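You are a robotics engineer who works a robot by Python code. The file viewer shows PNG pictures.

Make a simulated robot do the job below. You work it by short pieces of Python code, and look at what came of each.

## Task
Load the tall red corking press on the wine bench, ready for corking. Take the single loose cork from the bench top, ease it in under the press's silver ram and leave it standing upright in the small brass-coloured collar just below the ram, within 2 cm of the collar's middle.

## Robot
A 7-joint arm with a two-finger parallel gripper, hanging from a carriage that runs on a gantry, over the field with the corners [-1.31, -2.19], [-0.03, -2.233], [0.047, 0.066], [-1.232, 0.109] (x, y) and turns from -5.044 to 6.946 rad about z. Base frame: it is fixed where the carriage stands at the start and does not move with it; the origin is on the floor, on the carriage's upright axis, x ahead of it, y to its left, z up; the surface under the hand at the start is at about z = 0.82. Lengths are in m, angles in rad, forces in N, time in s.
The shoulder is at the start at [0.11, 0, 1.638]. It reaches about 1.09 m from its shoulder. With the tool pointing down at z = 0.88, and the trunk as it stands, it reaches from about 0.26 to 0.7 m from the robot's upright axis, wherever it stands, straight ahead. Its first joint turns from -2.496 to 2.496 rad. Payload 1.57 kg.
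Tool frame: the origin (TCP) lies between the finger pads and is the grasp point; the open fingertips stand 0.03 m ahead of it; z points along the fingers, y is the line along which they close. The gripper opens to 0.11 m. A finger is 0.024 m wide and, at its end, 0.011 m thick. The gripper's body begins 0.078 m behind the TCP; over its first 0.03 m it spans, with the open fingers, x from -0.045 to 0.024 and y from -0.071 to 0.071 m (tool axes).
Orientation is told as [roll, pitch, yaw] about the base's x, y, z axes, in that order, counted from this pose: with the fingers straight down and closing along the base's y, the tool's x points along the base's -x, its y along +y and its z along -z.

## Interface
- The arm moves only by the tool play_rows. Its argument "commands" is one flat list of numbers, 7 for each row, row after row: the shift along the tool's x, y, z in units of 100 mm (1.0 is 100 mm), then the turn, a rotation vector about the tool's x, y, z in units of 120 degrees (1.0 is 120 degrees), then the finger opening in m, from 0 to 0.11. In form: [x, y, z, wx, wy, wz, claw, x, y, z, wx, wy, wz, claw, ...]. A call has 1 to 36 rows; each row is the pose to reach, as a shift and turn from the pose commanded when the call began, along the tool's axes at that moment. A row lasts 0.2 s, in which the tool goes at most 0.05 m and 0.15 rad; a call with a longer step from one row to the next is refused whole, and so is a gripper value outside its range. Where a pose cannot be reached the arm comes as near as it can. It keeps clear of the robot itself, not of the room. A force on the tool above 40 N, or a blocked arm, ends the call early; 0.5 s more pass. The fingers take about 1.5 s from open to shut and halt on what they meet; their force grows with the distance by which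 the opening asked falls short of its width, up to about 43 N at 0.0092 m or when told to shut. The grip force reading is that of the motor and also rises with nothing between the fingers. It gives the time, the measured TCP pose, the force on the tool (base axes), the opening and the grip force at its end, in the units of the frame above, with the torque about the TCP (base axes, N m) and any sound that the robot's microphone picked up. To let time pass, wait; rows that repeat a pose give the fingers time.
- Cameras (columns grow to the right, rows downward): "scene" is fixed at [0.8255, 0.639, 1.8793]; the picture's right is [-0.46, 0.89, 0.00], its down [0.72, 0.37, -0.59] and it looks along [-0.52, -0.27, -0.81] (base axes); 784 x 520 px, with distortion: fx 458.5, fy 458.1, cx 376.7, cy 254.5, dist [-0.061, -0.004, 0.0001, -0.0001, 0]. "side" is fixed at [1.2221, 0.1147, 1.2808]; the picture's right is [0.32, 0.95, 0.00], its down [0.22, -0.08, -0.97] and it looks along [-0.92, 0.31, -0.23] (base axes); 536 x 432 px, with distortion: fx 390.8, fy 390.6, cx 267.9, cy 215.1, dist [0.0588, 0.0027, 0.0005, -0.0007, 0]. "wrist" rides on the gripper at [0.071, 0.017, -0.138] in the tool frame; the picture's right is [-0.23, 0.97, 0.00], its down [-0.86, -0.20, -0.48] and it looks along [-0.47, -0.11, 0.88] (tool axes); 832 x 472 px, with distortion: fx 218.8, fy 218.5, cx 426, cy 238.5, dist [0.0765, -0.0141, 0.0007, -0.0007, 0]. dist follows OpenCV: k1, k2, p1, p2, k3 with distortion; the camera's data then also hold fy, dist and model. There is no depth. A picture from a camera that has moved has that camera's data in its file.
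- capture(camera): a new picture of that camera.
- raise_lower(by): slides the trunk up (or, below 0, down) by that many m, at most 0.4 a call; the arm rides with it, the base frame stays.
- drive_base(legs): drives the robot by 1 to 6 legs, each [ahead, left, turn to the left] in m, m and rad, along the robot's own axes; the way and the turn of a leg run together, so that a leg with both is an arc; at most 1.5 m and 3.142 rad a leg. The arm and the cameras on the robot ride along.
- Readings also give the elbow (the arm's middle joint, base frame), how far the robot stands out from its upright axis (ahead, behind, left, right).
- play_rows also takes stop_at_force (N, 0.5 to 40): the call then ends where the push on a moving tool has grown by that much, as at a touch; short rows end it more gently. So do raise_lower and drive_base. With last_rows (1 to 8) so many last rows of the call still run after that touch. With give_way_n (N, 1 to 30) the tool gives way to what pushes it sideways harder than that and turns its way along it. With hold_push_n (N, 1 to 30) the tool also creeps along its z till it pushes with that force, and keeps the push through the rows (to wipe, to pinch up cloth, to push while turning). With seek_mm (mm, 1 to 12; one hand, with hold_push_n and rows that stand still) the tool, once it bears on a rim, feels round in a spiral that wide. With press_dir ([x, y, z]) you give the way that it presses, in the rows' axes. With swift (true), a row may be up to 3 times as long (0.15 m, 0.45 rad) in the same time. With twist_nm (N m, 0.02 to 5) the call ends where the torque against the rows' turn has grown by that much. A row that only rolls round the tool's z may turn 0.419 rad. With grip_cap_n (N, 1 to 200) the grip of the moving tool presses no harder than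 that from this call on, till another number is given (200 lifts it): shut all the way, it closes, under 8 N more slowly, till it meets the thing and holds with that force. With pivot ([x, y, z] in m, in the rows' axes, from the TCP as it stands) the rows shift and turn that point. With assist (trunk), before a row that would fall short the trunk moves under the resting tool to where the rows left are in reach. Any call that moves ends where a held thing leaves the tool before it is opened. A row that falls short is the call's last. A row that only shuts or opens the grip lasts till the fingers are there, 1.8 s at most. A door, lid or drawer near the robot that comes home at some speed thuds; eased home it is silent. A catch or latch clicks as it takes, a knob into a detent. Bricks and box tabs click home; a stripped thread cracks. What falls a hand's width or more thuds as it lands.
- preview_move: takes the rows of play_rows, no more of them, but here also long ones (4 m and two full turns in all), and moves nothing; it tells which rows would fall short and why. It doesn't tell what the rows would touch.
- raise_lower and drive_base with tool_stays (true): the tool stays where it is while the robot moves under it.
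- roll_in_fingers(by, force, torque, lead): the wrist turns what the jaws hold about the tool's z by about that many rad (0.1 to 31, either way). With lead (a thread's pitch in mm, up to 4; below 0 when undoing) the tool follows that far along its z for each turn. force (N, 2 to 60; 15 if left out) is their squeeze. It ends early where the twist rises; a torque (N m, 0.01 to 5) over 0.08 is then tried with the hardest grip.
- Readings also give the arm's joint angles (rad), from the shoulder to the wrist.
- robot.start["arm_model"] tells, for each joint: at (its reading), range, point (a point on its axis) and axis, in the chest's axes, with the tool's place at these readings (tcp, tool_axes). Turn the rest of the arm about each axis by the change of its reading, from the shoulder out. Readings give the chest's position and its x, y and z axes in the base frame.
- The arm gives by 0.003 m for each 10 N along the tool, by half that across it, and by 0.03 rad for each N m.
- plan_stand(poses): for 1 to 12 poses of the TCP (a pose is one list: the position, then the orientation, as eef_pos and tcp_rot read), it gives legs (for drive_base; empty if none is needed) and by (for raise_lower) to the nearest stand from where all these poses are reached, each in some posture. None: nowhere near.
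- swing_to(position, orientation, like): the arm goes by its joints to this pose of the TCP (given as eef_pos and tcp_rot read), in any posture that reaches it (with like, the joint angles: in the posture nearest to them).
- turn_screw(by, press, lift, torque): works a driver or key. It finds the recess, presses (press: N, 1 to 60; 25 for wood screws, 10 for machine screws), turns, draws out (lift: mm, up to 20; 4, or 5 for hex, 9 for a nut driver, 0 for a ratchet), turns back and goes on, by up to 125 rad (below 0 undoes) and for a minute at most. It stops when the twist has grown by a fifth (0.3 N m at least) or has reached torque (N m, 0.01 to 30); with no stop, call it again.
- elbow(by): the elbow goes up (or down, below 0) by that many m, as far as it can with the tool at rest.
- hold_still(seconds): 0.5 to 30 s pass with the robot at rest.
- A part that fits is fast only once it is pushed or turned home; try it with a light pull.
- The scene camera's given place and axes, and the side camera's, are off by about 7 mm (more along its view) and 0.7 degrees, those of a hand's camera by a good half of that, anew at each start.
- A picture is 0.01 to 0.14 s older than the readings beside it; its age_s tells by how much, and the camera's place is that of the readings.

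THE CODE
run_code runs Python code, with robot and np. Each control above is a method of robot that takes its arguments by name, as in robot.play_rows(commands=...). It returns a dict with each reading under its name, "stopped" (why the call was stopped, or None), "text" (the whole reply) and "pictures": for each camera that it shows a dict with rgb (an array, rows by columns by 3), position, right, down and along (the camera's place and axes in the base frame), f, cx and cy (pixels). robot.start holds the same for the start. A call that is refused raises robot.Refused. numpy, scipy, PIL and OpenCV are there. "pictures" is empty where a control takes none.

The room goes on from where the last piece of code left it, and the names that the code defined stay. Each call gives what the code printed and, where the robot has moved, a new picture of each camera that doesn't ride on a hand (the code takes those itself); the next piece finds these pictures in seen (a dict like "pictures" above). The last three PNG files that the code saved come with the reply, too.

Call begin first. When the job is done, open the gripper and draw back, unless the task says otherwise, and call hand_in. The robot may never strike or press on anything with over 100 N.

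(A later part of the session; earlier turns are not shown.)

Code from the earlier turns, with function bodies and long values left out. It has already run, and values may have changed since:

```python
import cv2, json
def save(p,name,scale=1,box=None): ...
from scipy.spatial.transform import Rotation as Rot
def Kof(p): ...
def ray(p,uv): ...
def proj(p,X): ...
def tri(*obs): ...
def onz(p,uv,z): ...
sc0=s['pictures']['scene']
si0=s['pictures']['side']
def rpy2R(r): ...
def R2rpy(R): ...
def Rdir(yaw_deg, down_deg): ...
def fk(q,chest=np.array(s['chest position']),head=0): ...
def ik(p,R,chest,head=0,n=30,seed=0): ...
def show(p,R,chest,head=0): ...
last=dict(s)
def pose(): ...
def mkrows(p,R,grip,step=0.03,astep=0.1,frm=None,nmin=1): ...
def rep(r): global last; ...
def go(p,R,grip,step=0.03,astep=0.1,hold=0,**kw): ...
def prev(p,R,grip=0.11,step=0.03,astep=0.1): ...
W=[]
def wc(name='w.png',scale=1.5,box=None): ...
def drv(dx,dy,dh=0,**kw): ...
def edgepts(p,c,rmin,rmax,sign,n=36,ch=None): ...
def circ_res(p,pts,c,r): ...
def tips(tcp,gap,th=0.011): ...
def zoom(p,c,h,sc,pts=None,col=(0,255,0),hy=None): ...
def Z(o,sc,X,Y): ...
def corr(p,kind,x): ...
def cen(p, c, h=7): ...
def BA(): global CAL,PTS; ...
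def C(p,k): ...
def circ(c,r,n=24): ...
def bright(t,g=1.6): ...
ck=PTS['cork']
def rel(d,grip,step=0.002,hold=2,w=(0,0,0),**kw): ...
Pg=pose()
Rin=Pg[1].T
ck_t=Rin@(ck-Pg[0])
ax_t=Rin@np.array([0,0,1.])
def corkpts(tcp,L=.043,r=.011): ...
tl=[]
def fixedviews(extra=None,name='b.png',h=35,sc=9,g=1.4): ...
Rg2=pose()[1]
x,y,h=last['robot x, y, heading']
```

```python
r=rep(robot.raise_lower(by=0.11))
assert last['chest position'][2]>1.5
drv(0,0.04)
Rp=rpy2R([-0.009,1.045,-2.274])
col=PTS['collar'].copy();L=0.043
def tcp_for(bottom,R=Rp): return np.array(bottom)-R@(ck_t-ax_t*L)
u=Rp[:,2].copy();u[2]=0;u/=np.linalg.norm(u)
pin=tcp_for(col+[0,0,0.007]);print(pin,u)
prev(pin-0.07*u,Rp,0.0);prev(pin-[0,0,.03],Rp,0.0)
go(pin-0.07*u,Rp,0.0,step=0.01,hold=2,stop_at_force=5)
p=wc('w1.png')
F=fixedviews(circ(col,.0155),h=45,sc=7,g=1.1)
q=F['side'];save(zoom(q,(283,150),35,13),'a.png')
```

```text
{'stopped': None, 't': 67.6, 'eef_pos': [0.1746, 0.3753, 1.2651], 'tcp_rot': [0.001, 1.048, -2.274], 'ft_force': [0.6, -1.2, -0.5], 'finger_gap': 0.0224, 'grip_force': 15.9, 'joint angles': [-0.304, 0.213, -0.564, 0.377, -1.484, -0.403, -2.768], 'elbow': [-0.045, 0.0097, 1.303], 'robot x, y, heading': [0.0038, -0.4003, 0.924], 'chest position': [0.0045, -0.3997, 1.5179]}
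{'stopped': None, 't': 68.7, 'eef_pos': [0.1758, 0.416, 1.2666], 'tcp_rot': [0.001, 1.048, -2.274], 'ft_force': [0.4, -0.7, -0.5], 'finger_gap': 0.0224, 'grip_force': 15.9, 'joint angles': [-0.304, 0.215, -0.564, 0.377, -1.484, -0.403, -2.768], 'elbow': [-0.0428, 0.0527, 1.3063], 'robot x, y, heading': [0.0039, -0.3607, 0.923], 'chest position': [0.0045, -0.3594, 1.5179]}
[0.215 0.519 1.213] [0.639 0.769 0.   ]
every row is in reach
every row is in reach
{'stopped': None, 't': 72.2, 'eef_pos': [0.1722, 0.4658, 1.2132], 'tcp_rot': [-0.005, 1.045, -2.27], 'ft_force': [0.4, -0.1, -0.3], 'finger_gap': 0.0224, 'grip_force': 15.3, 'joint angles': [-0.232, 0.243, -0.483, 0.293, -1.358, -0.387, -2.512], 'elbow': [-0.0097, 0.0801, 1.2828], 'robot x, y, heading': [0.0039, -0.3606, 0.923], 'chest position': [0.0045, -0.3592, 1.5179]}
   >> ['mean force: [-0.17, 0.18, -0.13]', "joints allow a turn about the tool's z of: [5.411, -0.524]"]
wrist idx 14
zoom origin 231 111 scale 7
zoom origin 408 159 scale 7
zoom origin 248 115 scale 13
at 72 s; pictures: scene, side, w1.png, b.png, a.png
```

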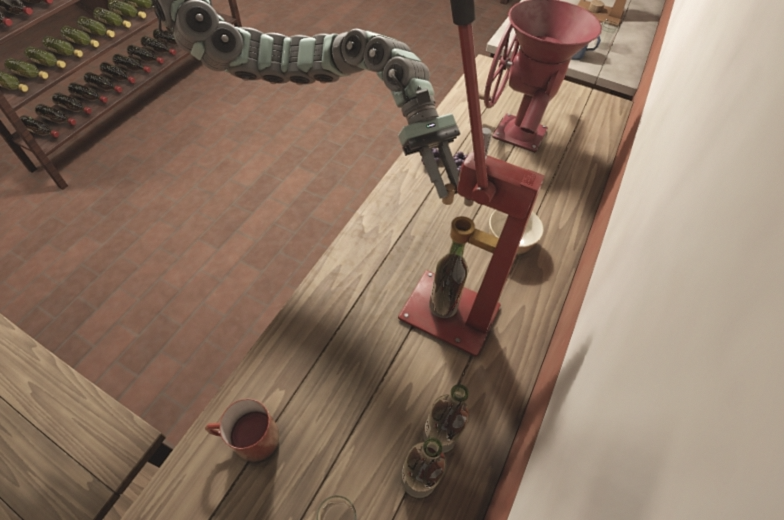

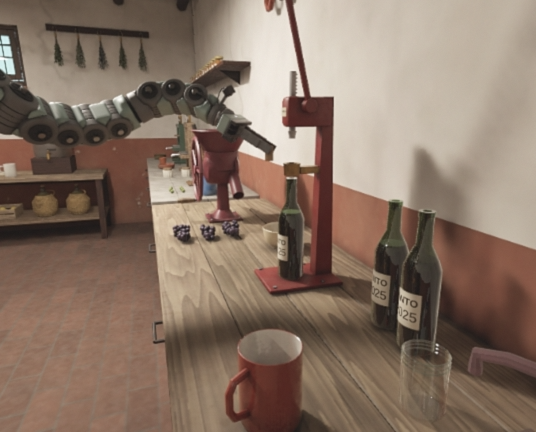

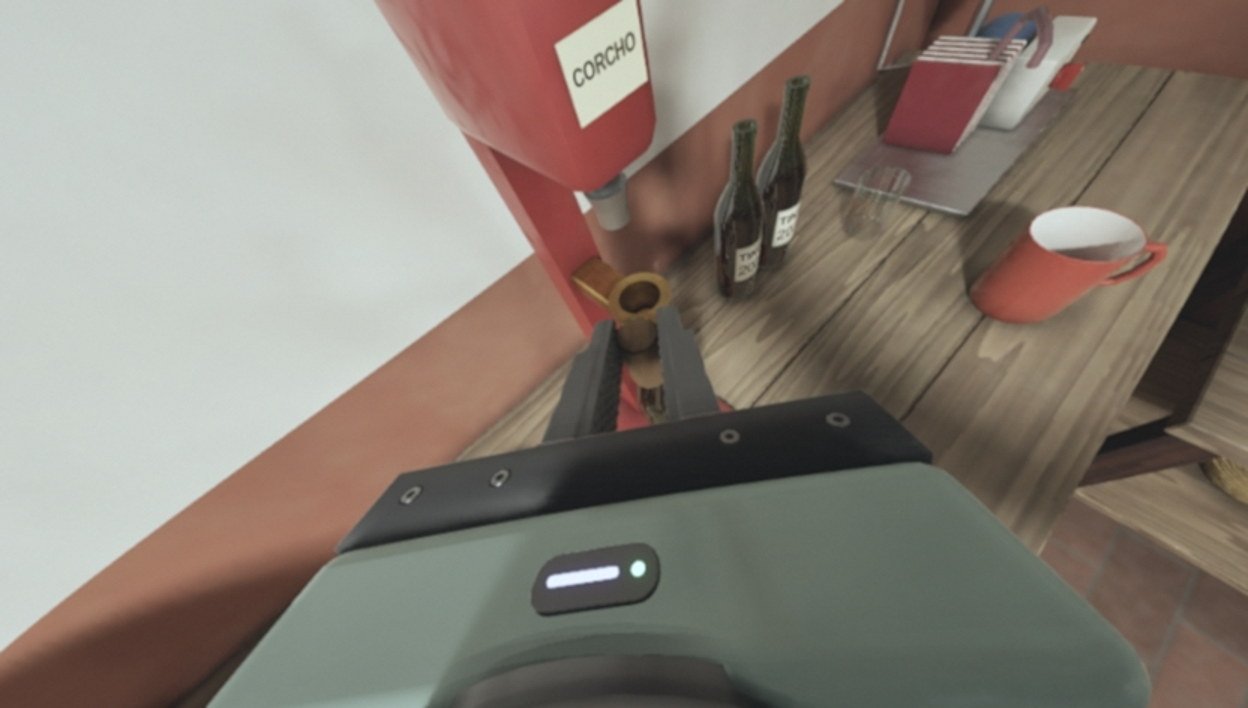

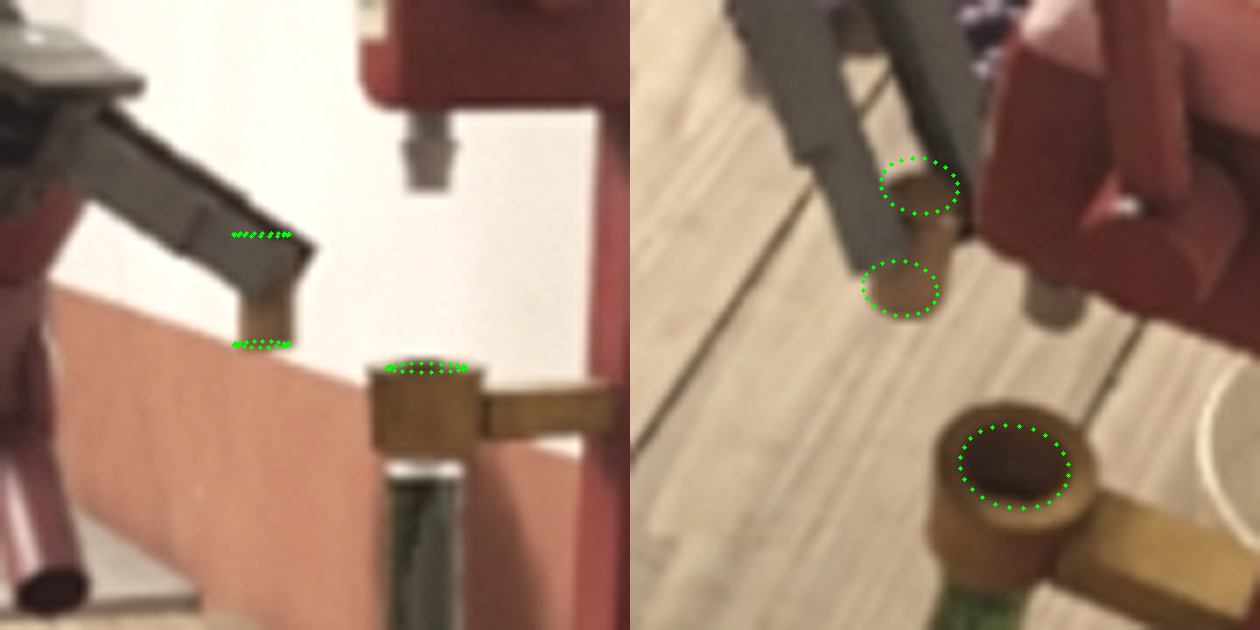

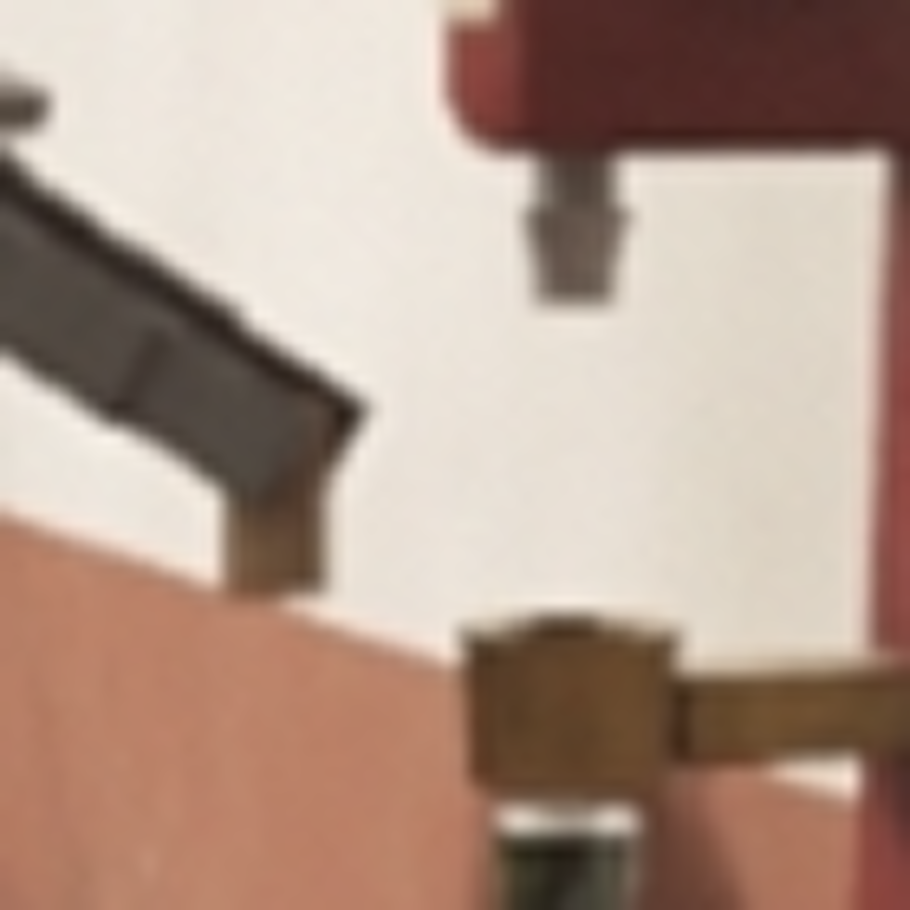

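```python
go(pin-0.03*u,Rp,0.0,step=0.004,hold=1,stop_at_force=3)
go(pin-0.002*u,Rp,0.0,step=0.003,hold=3,stop_at_force=3)
p=wc('w1.png')
pts=np.vstack([corkpts(pose()),circ(col,.0155),circ(col,.023)])
uv=proj(C(p,'wrist'),pts);save(np.hstack([bright(zoom(p,uv.mean(0),40,8,uv),1.6),bright(zoom(p,uv.mean(0),40,8),1.6)]),'a.png')
F=fixedviews(circ(col,.0155),h=25,sc=13,g=1.1)
save(np.hstack([zoom(F['side'],(291,155),25,13),bright(zoom(F['scene'],(463,220),25,13),1.3)]),'c.png')
```

```text
{'stopped': None, 't': 75.2, 'eef_pos': [0.1928, 0.4948, 1.213], 'tcp_rot': [-0.008, 1.045, -2.27], 'ft_force': [-0.2, -0.4, 0.4], 'finger_gap': 0.0224, 'grip_force': 15.9, 'joint angles': [-0.175, 0.283, -0.45, 0.246, -1.264, -0.386, -2.426], 'elbow': [0.0269, 0.106, 1.287], 'robot x, y, heading': [0.0039, -0.3606, 0.923], 'chest position': [0.0045, -0.3593, 1.5179]}
   >> ["joints allow a turn about the tool's z of: [5.411, -0.873]"]
{'stopped': None, 't': 78.2, 'eef_pos': [0.2151, 0.5172, 1.2118], 'tcp_rot': [-0.006, 1.043, -2.271], 'ft_force': [-0.4, -0.3, 0.7], 'finger_gap': 0.0224, 'grip_force': 15.6, 'joint angles': [-0.141, 0.319, -0.417, 0.206, -1.182, -0.377, -2.347], 'elbow': [0.0538, 0.1219, 1.3011], 'robot x, y, heading': [0.0039, -0.3606, 0.923], 'chest position': [0.0045, -0.3593, 1.5179]}
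   >> ['mean force: [0.14, -0.09, -0.32]', "joints allow a turn about the tool's z of: [5.411, -1.745]"]
wrist idx 15
zoom origin 391 203 scale 8
zoom origin 391 203 scale 8
zoom origin 266 131 scale 13
zoom origin 438 194 scale 13
zoom origin 266 130 scale 13
zoom origin 438 195 scale 13
at 78 s; pictures: scene, side, a.png, b.png, c.png
```

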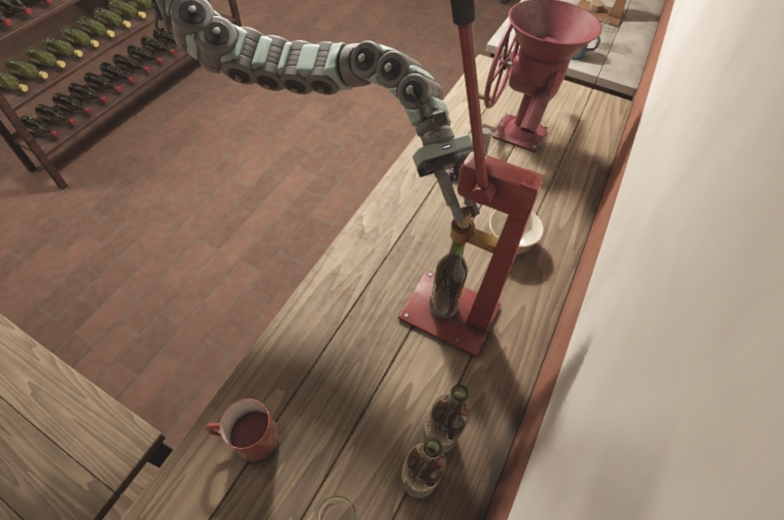

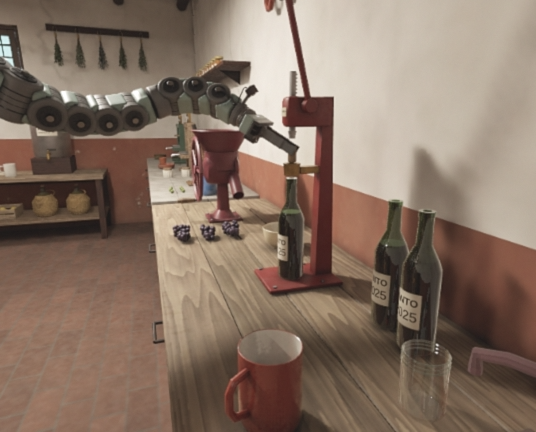

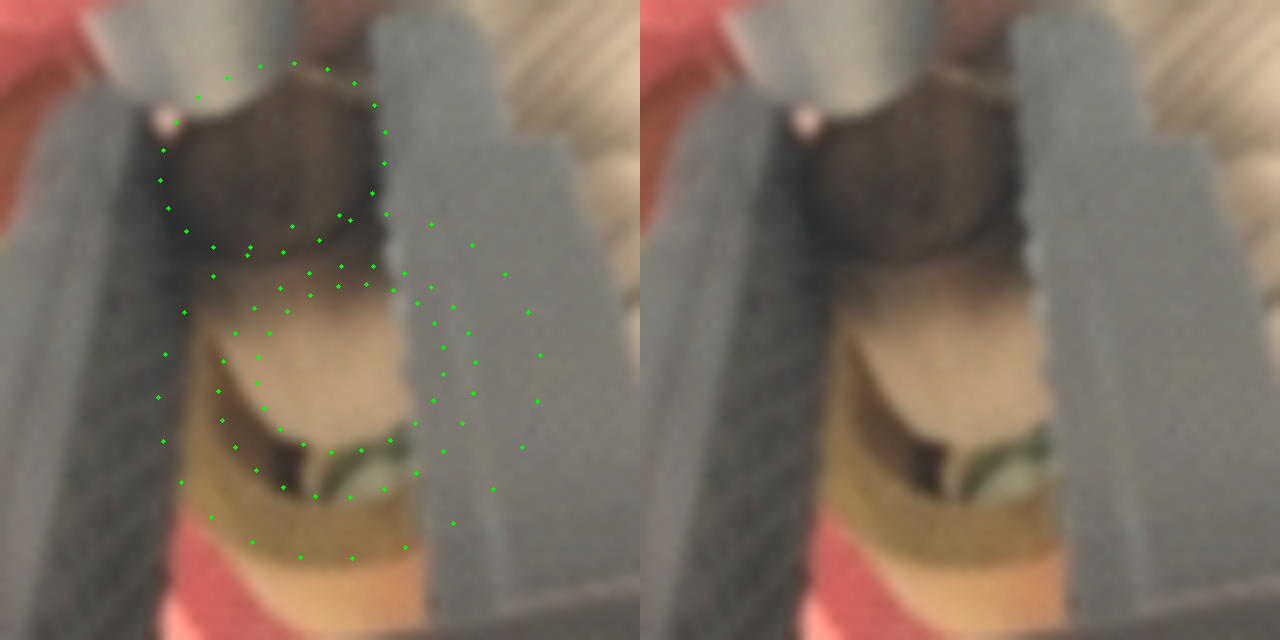

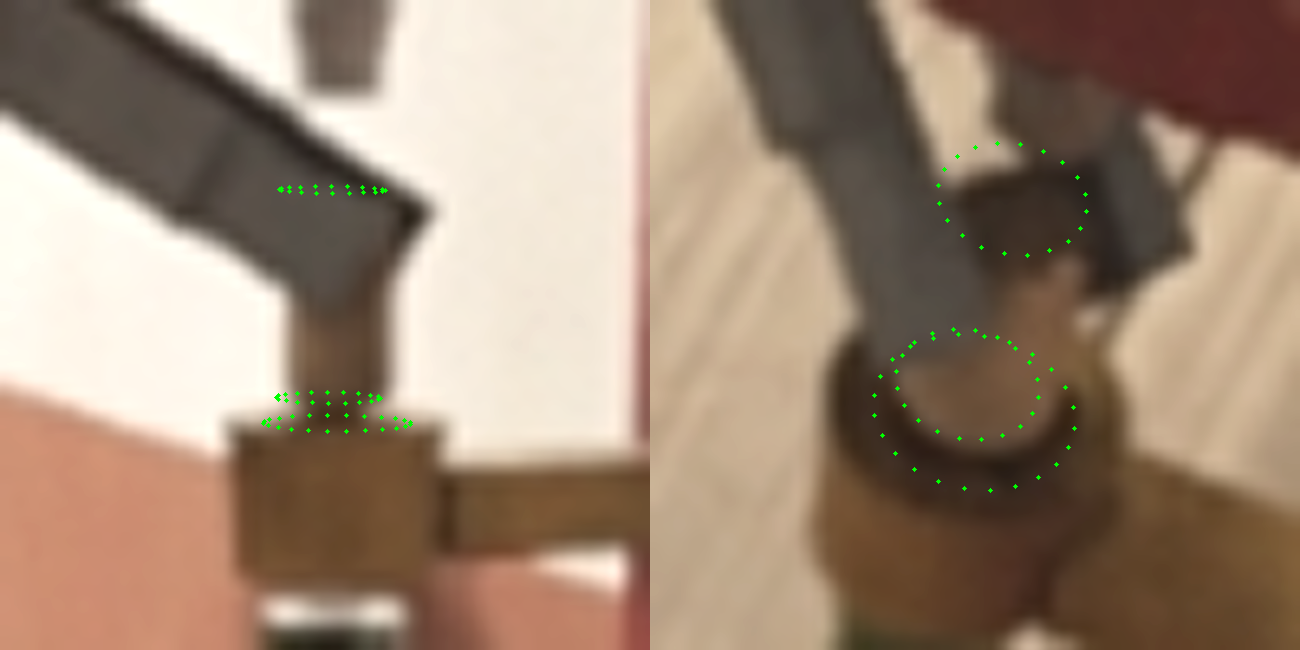

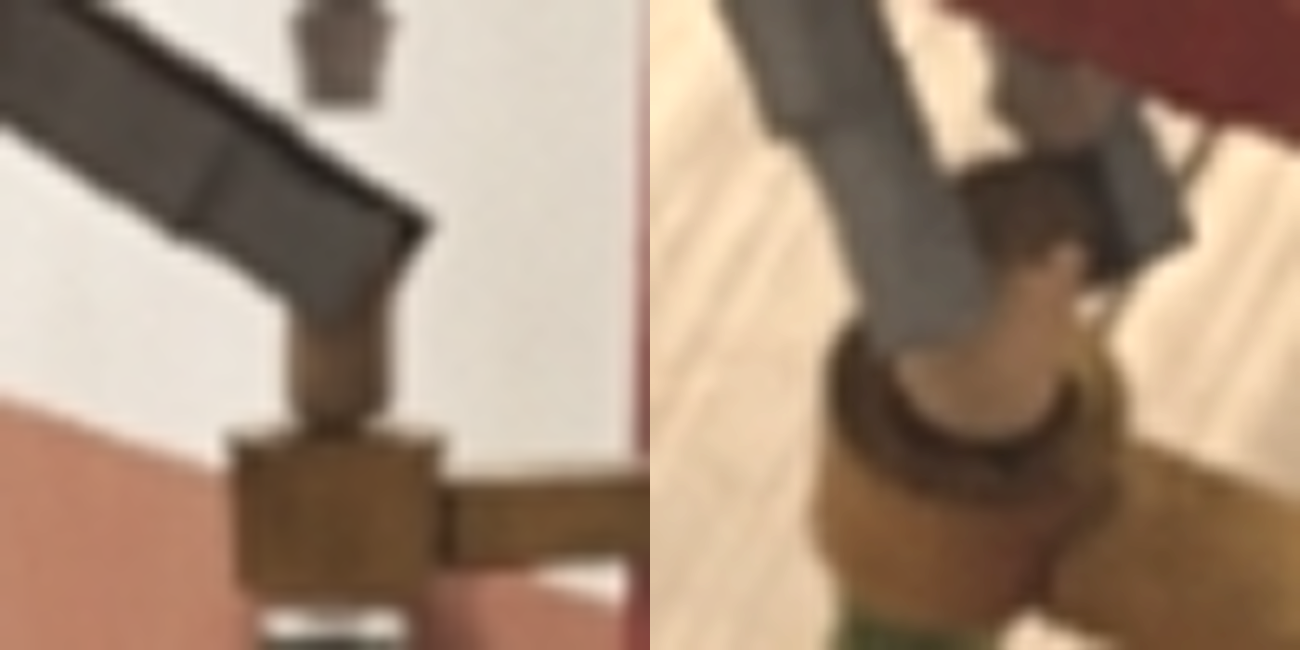

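```python
def views():
    p=wc('w1.png')
    F={k:robot.capture(camera=k)['pictures'][k] for k in('side','scene')}
    save(np.hstack([zoom(F['side'],(291,155),25,11),bright(zoom(F['scene'],(463,220),25,11),1.3)]),'c.png')
    save(bright(zoom(p,(431,235),50,8),1.5),'a.png');return F
rel([-0.001,0,-0.014],0.0,step=0.001,hold=3,stop_at_force=2.5)
views();
```

```text
{'stopped': None, 't': 82.0, 'eef_pos': [0.213, 0.5196, 1.1981], 'tcp_rot': [-0.006, 1.046, -2.281], 'ft_force': [0.3, 0.0, -1.1], 'finger_gap': 0.0224, 'grip_force': 15.7, 'joint angles': [-0.159, 0.319, -0.4, 0.197, -1.183, -0.37, -2.304], 'elbow': [0.0551, 0.1267, 1.295], 'robot x, y, heading': [0.0039, -0.3606, 0.923], 'chest position': [0.0045, -0.3593, 1.5179]}
   >> ['mean force: [0.3, 0.07, 0.33]', "joints allow a turn about the tool's z of: [5.411, -1.745]"]
wrist idx 16
zoom origin 266 130 scale 11
zoom origin 438 195 scale 11
zoom origin 381 185 scale 8
at 82 s; pictures: scene, side, w1.png, c.png, a.png
```

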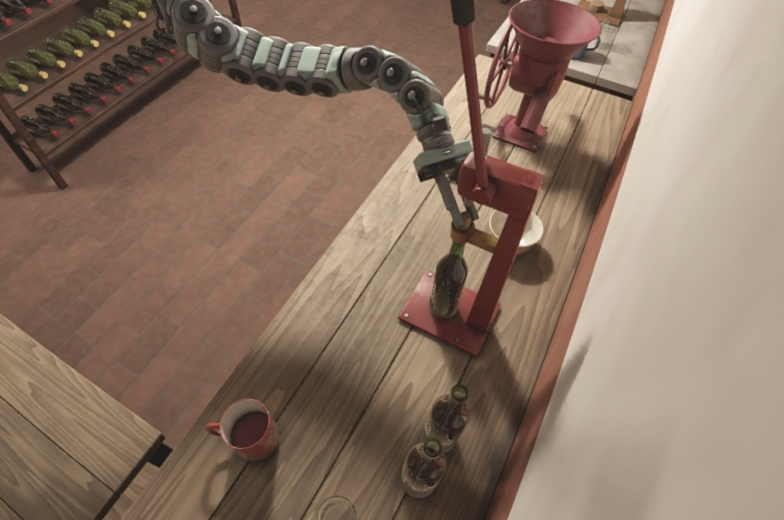

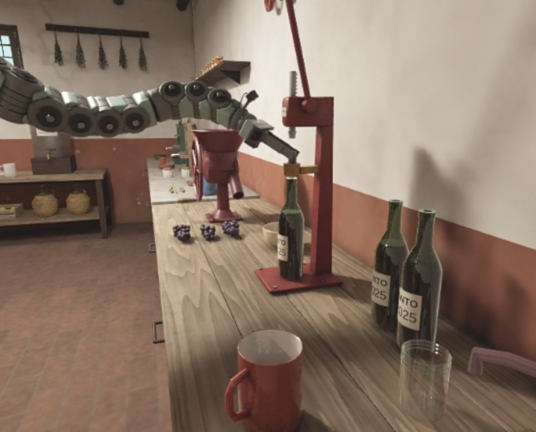

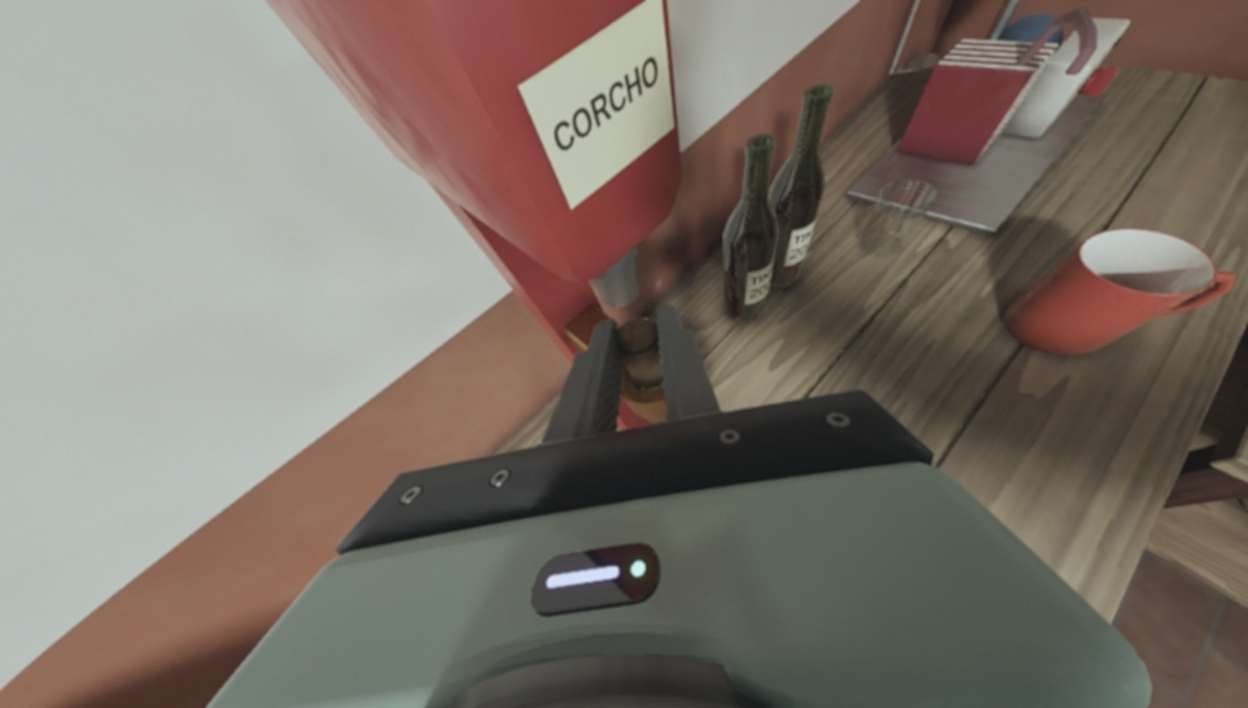

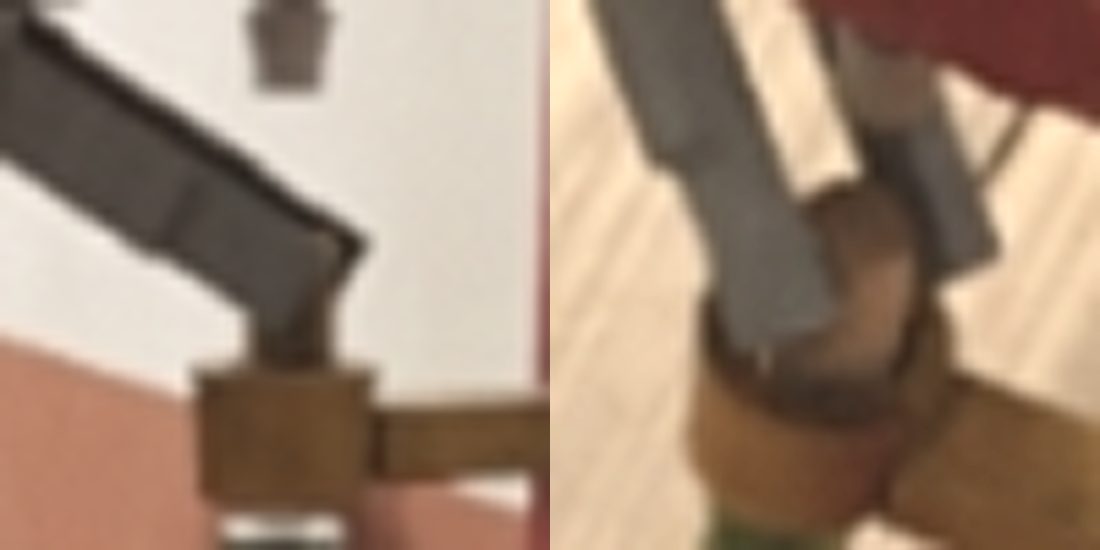

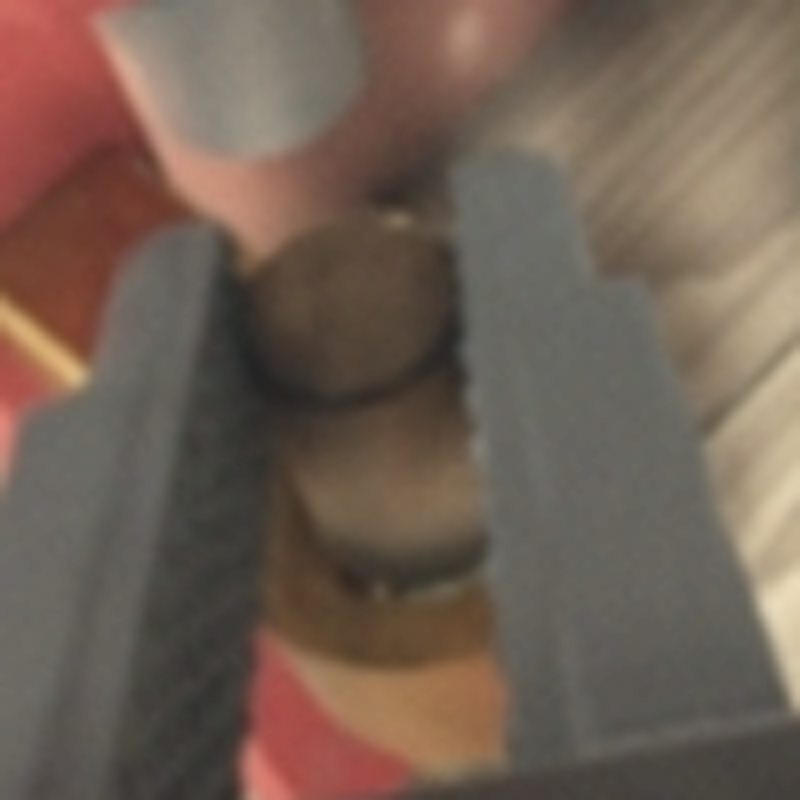

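```python
rep(robot.play_rows(commands=[float(x) for k in list(range(1,9))+[8,8,8] for x in list(pose()[1].T@np.array([0.0002,-0.0008,-0.008])*k/8*10)+[0,0,0,0.0]],stop_at_force=2.5))
views();
```

```text
{'stopped': None, 't': 84.4, 'eef_pos': [0.213, 0.5177, 1.1918], 'tcp_rot': [-0.006, 1.046, -2.281], 'ft_force': [-0.6, -0.1, 0.2], 'finger_gap': 0.0224, 'grip_force': 15.1, 'joint angles': [-0.164, 0.314, -0.396, 0.197, -1.189, -0.367, -2.295], 'elbow': [0.0571, 0.1225, 1.2904], 'robot x, y, heading': [0.0039, -0.3606, 0.923], 'chest position': [0.0045, -0.3593, 1.5179]}
   >> ['mean force: [0.13, -0.21, -0.05]', "joints allow a turn about the tool's z of: [5.411, -1.92]"]
wrist idx 17
zoom origin 266 130 scale 11
zoom origin 438 195 scale 11
zoom origin 381 185 scale 8
at 84 s; pictures: scene, side, w1.png, c.png, a.png
```

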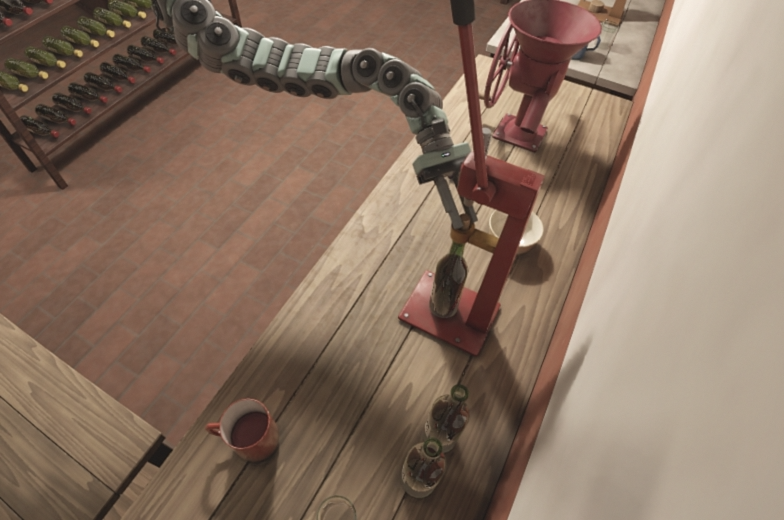

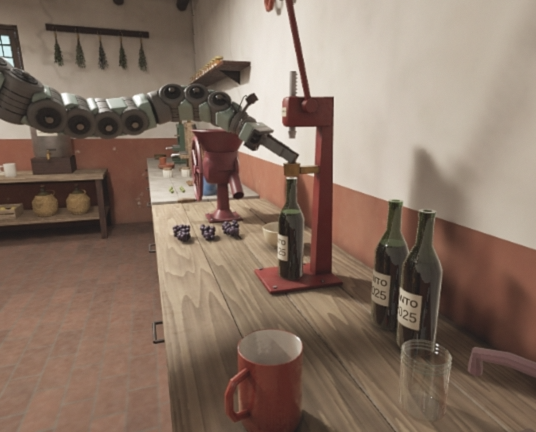

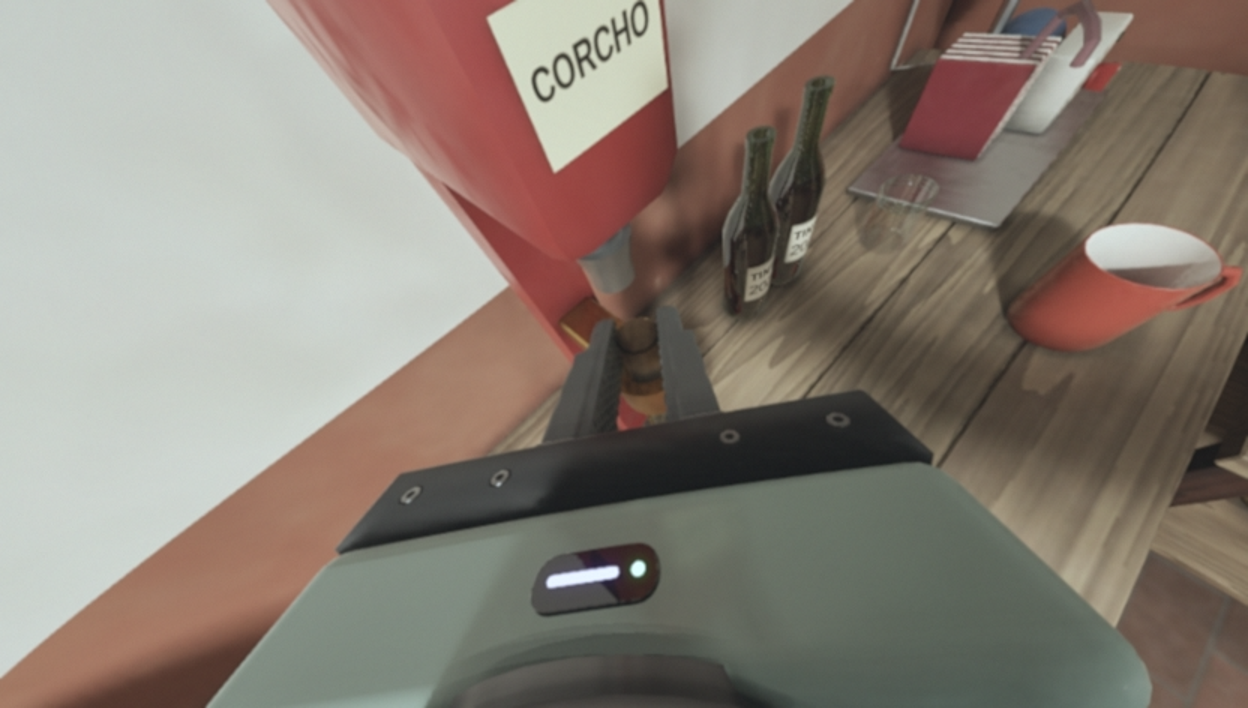

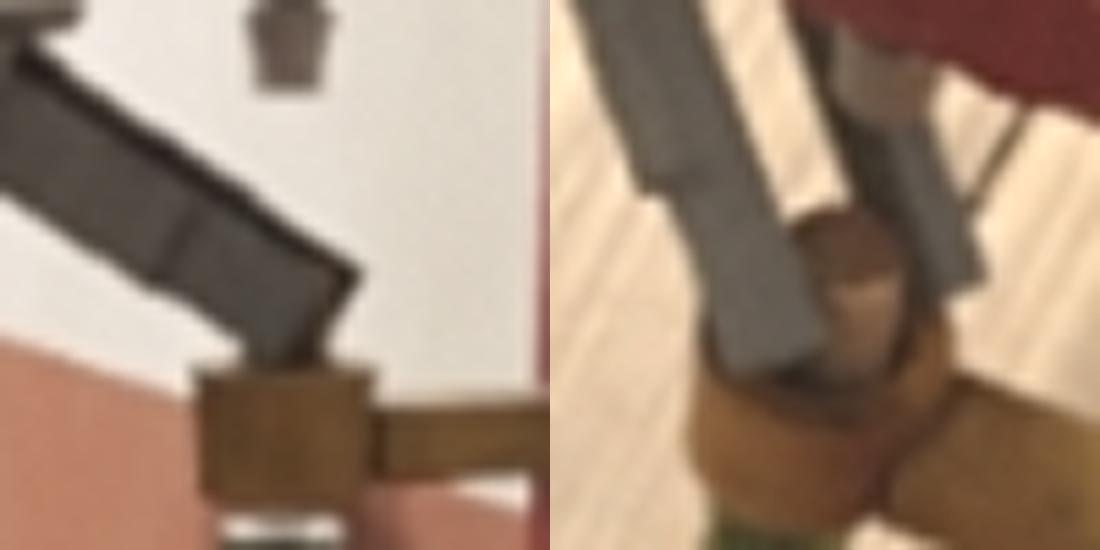

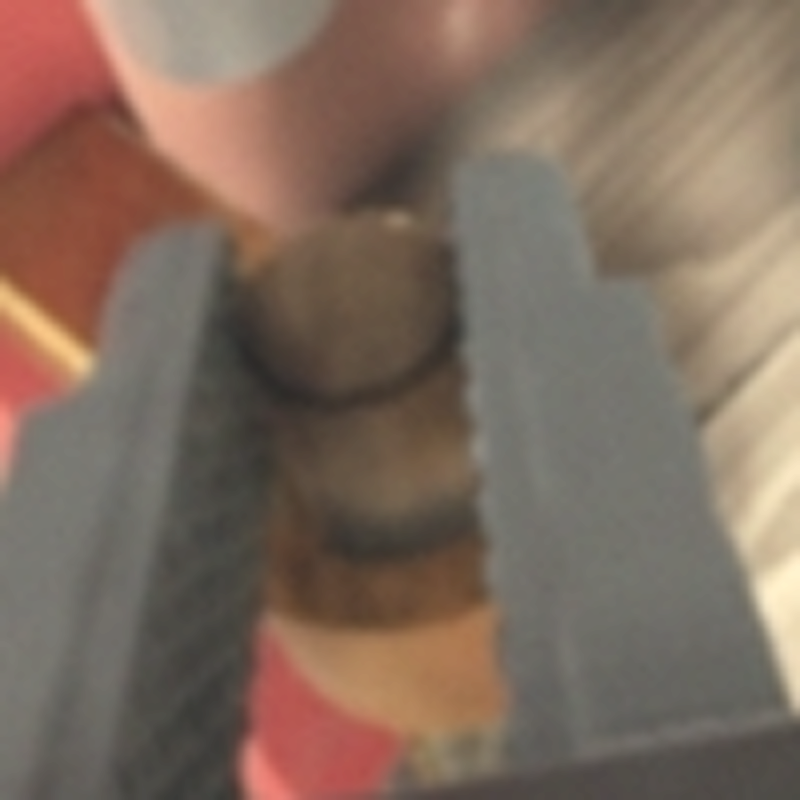

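```python
rep(robot.play_rows(commands=[float(x) for k in [1,2,3,4,4,4] for x in list(pose()[1].T@np.array([0.0005,0.0003,-0.002])*k/4*10)+[0,0,0,0.0]],stop_at_force=2))
print(last.get('mean force'))
rep(robot.play_rows(commands=[0,0,0,0,0,0,0.026]*4+[0,0,0,0,0,0,0.032]*2+[0,0,0,0,0,0,0.042]*3))
views();
```

```text
{'stopped': "stopped in row 3: the force on the tool changed by as much as was asked; the commanded pose now lies on the row's line, as far along as the tool got", 't': 85.5, 'eef_pos': [0.2131, 0.5178, 1.1915], 'tcp_rot': [-0.006, 1.046, -2.281], 'ft_force': [-1.0, 0.1, 1.3], 'finger_gap': 0.0224, 'grip_force': 15.8, 'joint angles': [-0.164, 0.314, -0.394, 0.197, -1.189, -0.367, -2.295], 'elbow': [0.0571, 0.1225, 1.2904], 'robot x, y, heading': [0.0039, -0.3606, 0.923], 'chest position': [0.0045, -0.3593, 1.5179]}
   >> ["joints allow a turn about the tool's z of: [5.411, -1.92]", "stopped in row 3: the force on the tool changed by as much as was asked; the commanded pose now lies on the row's line, as far along as the tool got"]
None
{'stopped': None, 't': 88.3, 'eef_pos': [0.215, 0.5169, 1.1927], 'tcp_rot': [-0.006, 1.046, -2.281], 'ft_force': [0.9, -1.4, 0.5], 'finger_gap': 0.0425, 'grip_force': 0.0, 'joint angles': [-0.162, 0.312, -0.396, 0.199, -1.19, -0.367, -2.3], 'elbow': [0.0571, 0.1225, 1.2904], 'robot x, y, heading': [0.0039, -0.3606, 0.923], 'chest position': [0.0045, -0.3593, 1.5179]}
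   >> ['mean force: [-0.08, -0.09, -0.01]', "joints allow a turn about the tool's z of: [5.411, -1.92]"]
wrist idx 18
zoom origin 266 130 scale 11
zoom origin 438 195 scale 11
zoom origin 381 185 scale 8
at 88 s; pictures: scene, side, w1.png, c.png, a.png
```

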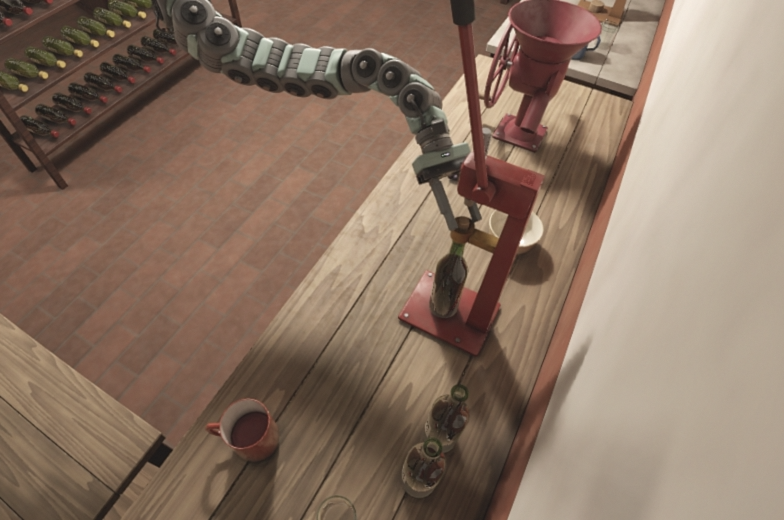

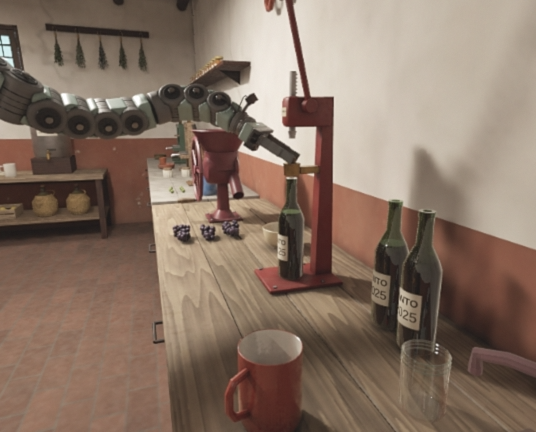

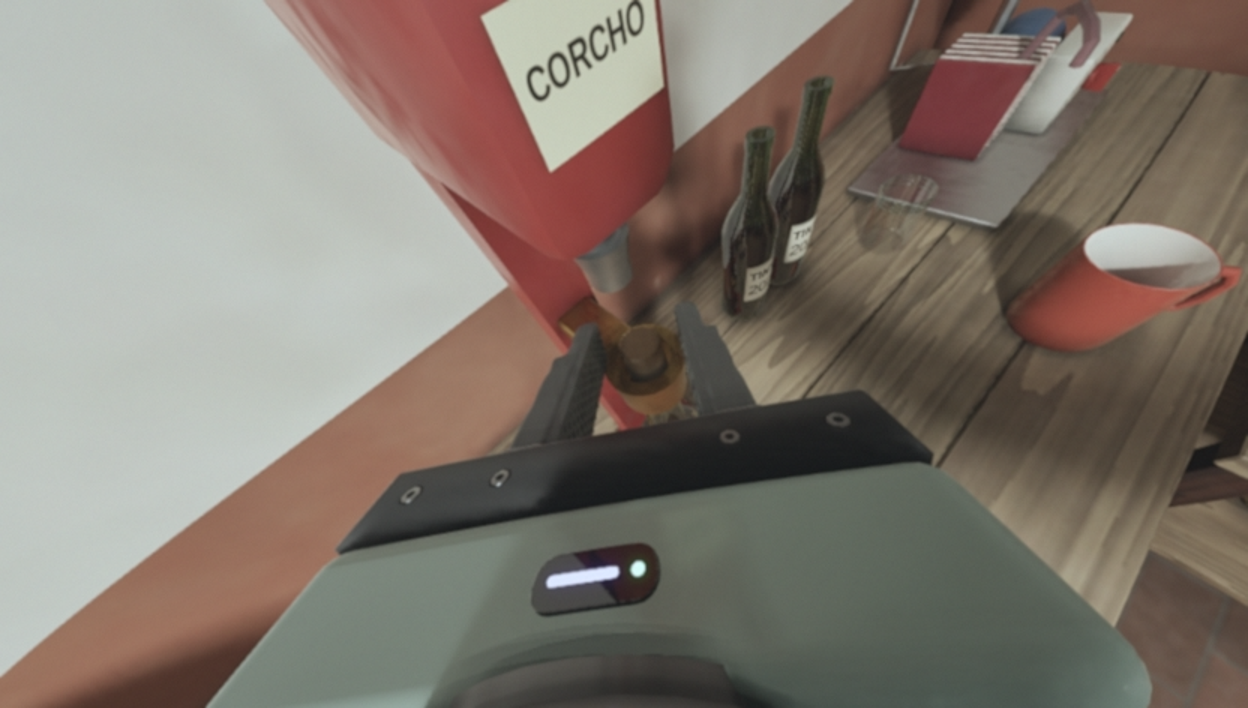

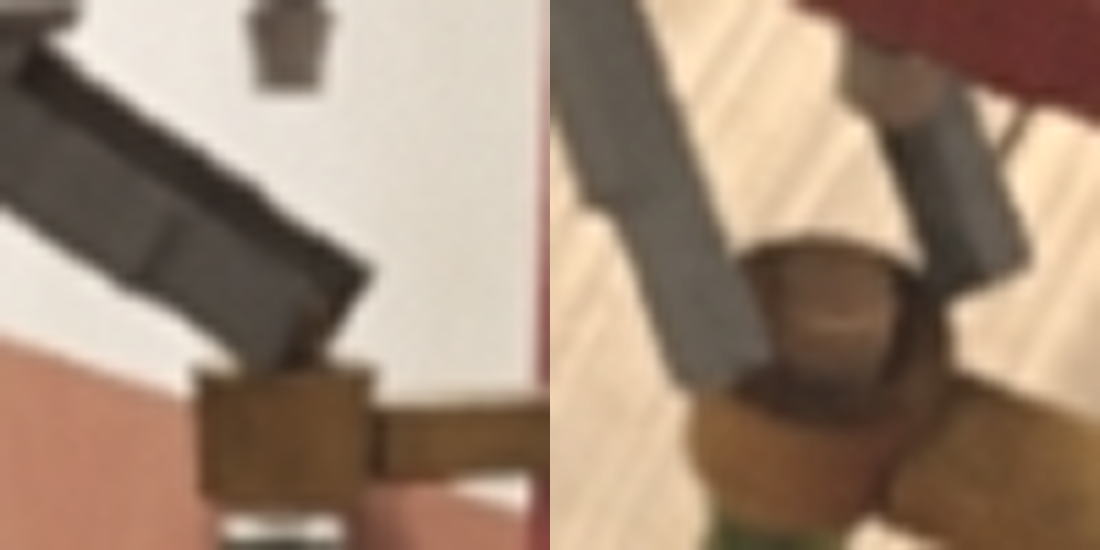

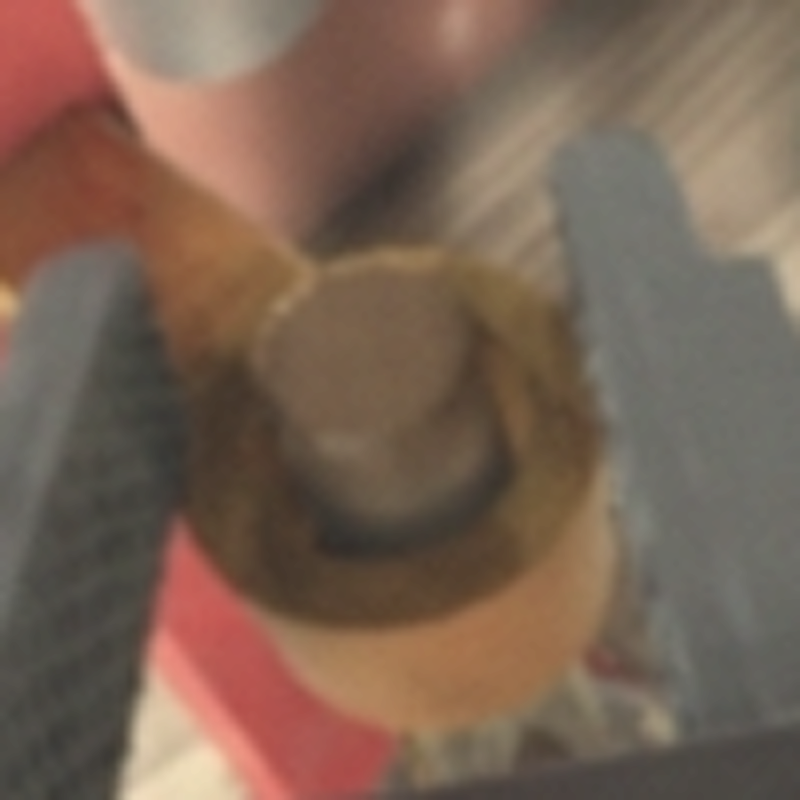

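```python
rel(-0.02*u+[0,0,0.008],0.046,step=0.003,hold=0,stop_at_force=4)
rel(-0.06*u+[0,0,0.015],0.046,step=0.008,hold=2,stop_at_force=5)
p=wc('w1.png');uv=proj(C(p,'wrist'),col)[0];save(bright(zoom(p,uv,45,9),1.3),'a.png')
rel(-0.05*u+[0,-0.02,0.0],0.11,step=0.015,hold=4)
drv(0,-0.12)
rep(robot.hold_still(seconds=2))
F={k:robot.capture(camera=k)['pictures'][k] for k in('side','scene')}
save(np.hstack([zoom(F['side'],(291,155),25,12),bright(zoom(F['scene'],(463,220),25,12),1.1)]),'c.png')
save(np.hstack([cv2.absdiff(F['scene']['rgb'],sc0['rgb'])[:432],cv2.absdiff(F['side']['rgb'],si0['rgb'])]).clip(0,85)*3,'d.png')
```

```text
{'stopped': None, 't': 90.4, 'eef_pos': [0.2013, 0.5026, 1.1999], 'tcp_rot': [-0.006, 1.046, -2.279], 'ft_force': [-0.6, 0.3, 0.2], 'finger_gap': 0.0463, 'grip_force': 0.0, 'joint angles': [-0.171, 0.291, -0.426, 0.229, -1.239, -0.377, -2.368], 'elbow': [0.0368, 0.1111, 1.2863], 'robot x, y, heading': [0.0039, -0.3606, 0.923], 'chest position': [0.0045, -0.3593, 1.5179]}
   >> ["joints allow a turn about the tool's z of: [5.411, -1.047]"]
{'stopped': None, 't': 93.5, 'eef_pos': [0.163, 0.4562, 1.2147], 'tcp_rot': [-0.01, 1.042, -2.279], 'ft_force': [-1.0, 0.4, -0.1], 'finger_gap': 0.0463, 'grip_force': 0.0, 'joint angles': [-0.265, 0.232, -0.49, 0.307, -1.389, -0.391, -2.531], 'elbow': [-0.0196, 0.0703, 1.2741], 'robot x, y, heading': [0.0039, -0.3606, 0.923], 'chest position': [0.0046, -0.3593, 1.5179]}
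   >> ['mean force: [-0.37, -0.53, 0.07]', "joints allow a turn about the tool's z of: [5.585, -0.524]"]
wrist idx 19
zoom origin 378 145 scale 9
{'stopped': None, 't': 95.3, 'eef_pos': [0.1312, 0.3972, 1.2147], 'tcp_rot': [-0.017, 1.042, -2.283], 'ft_force': [-0.4, -0.1, 0.4], 'finger_gap': 0.11, 'grip_force': 0.0, 'joint angles': [-0.433, 0.18, -0.543, 0.394, -1.529, -0.387, -2.693], 'elbow': [-0.0771, 0.0237, 1.2668], 'robot x, y, heading': [0.0039, -0.3606, 0.923], 'chest position': [0.0053, -0.3591, 1.5069]}
   >> ['mean force: [-0.05, -0.38, 0.2]', "joints allow a turn about the tool's z of: [5.585, -0.349]"]
{'stopped': None, 't': 96.8, 'eef_pos': [0.1299, 0.2766, 1.2145], 'tcp_rot': [-0.02, 1.042, -2.279], 'ft_force': [-0.4, 0.1, 0.3], 'finger_gap': 0.11, 'grip_force': 0.0, 'joint angles': [-0.433, 0.18, -0.543, 0.394, -1.529, -0.387, -2.693], 'elbow': [-0.077, -0.0983, 1.2682], 'robot x, y, heading': [0.005, -0.4812, 0.93], 'chest position': [0.0056, -0.4792, 1.5074]}
{'stopped': None, 't': 98.8, 'eef_pos': [0.1292, 0.2761, 1.2141], 'tcp_rot': [-0.02, 1.042, -2.279], 'ft_force': [0.1, 0.2, -0.1], 'finger_gap': 0.11, 'grip_force': 0.0, 'joint angles': [-0.433, 0.18, -0.543, 0.394, -1.529, -0.387, -2.693], 'elbow': [-0.0768, -0.0971, 1.2693], 'robot x, y, heading': [0.005, -0.4817, 0.93], 'chest position': [0.0056, -0.4797, 1.5074]}
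   >> ['mean force: [-0.01, 0.01, -0.07]']
zoom origin 266 130 scale 12
zoom origin 438 195 scale 12
at 99 s; pictures: scene, side, a.png, c.png, d.png
```

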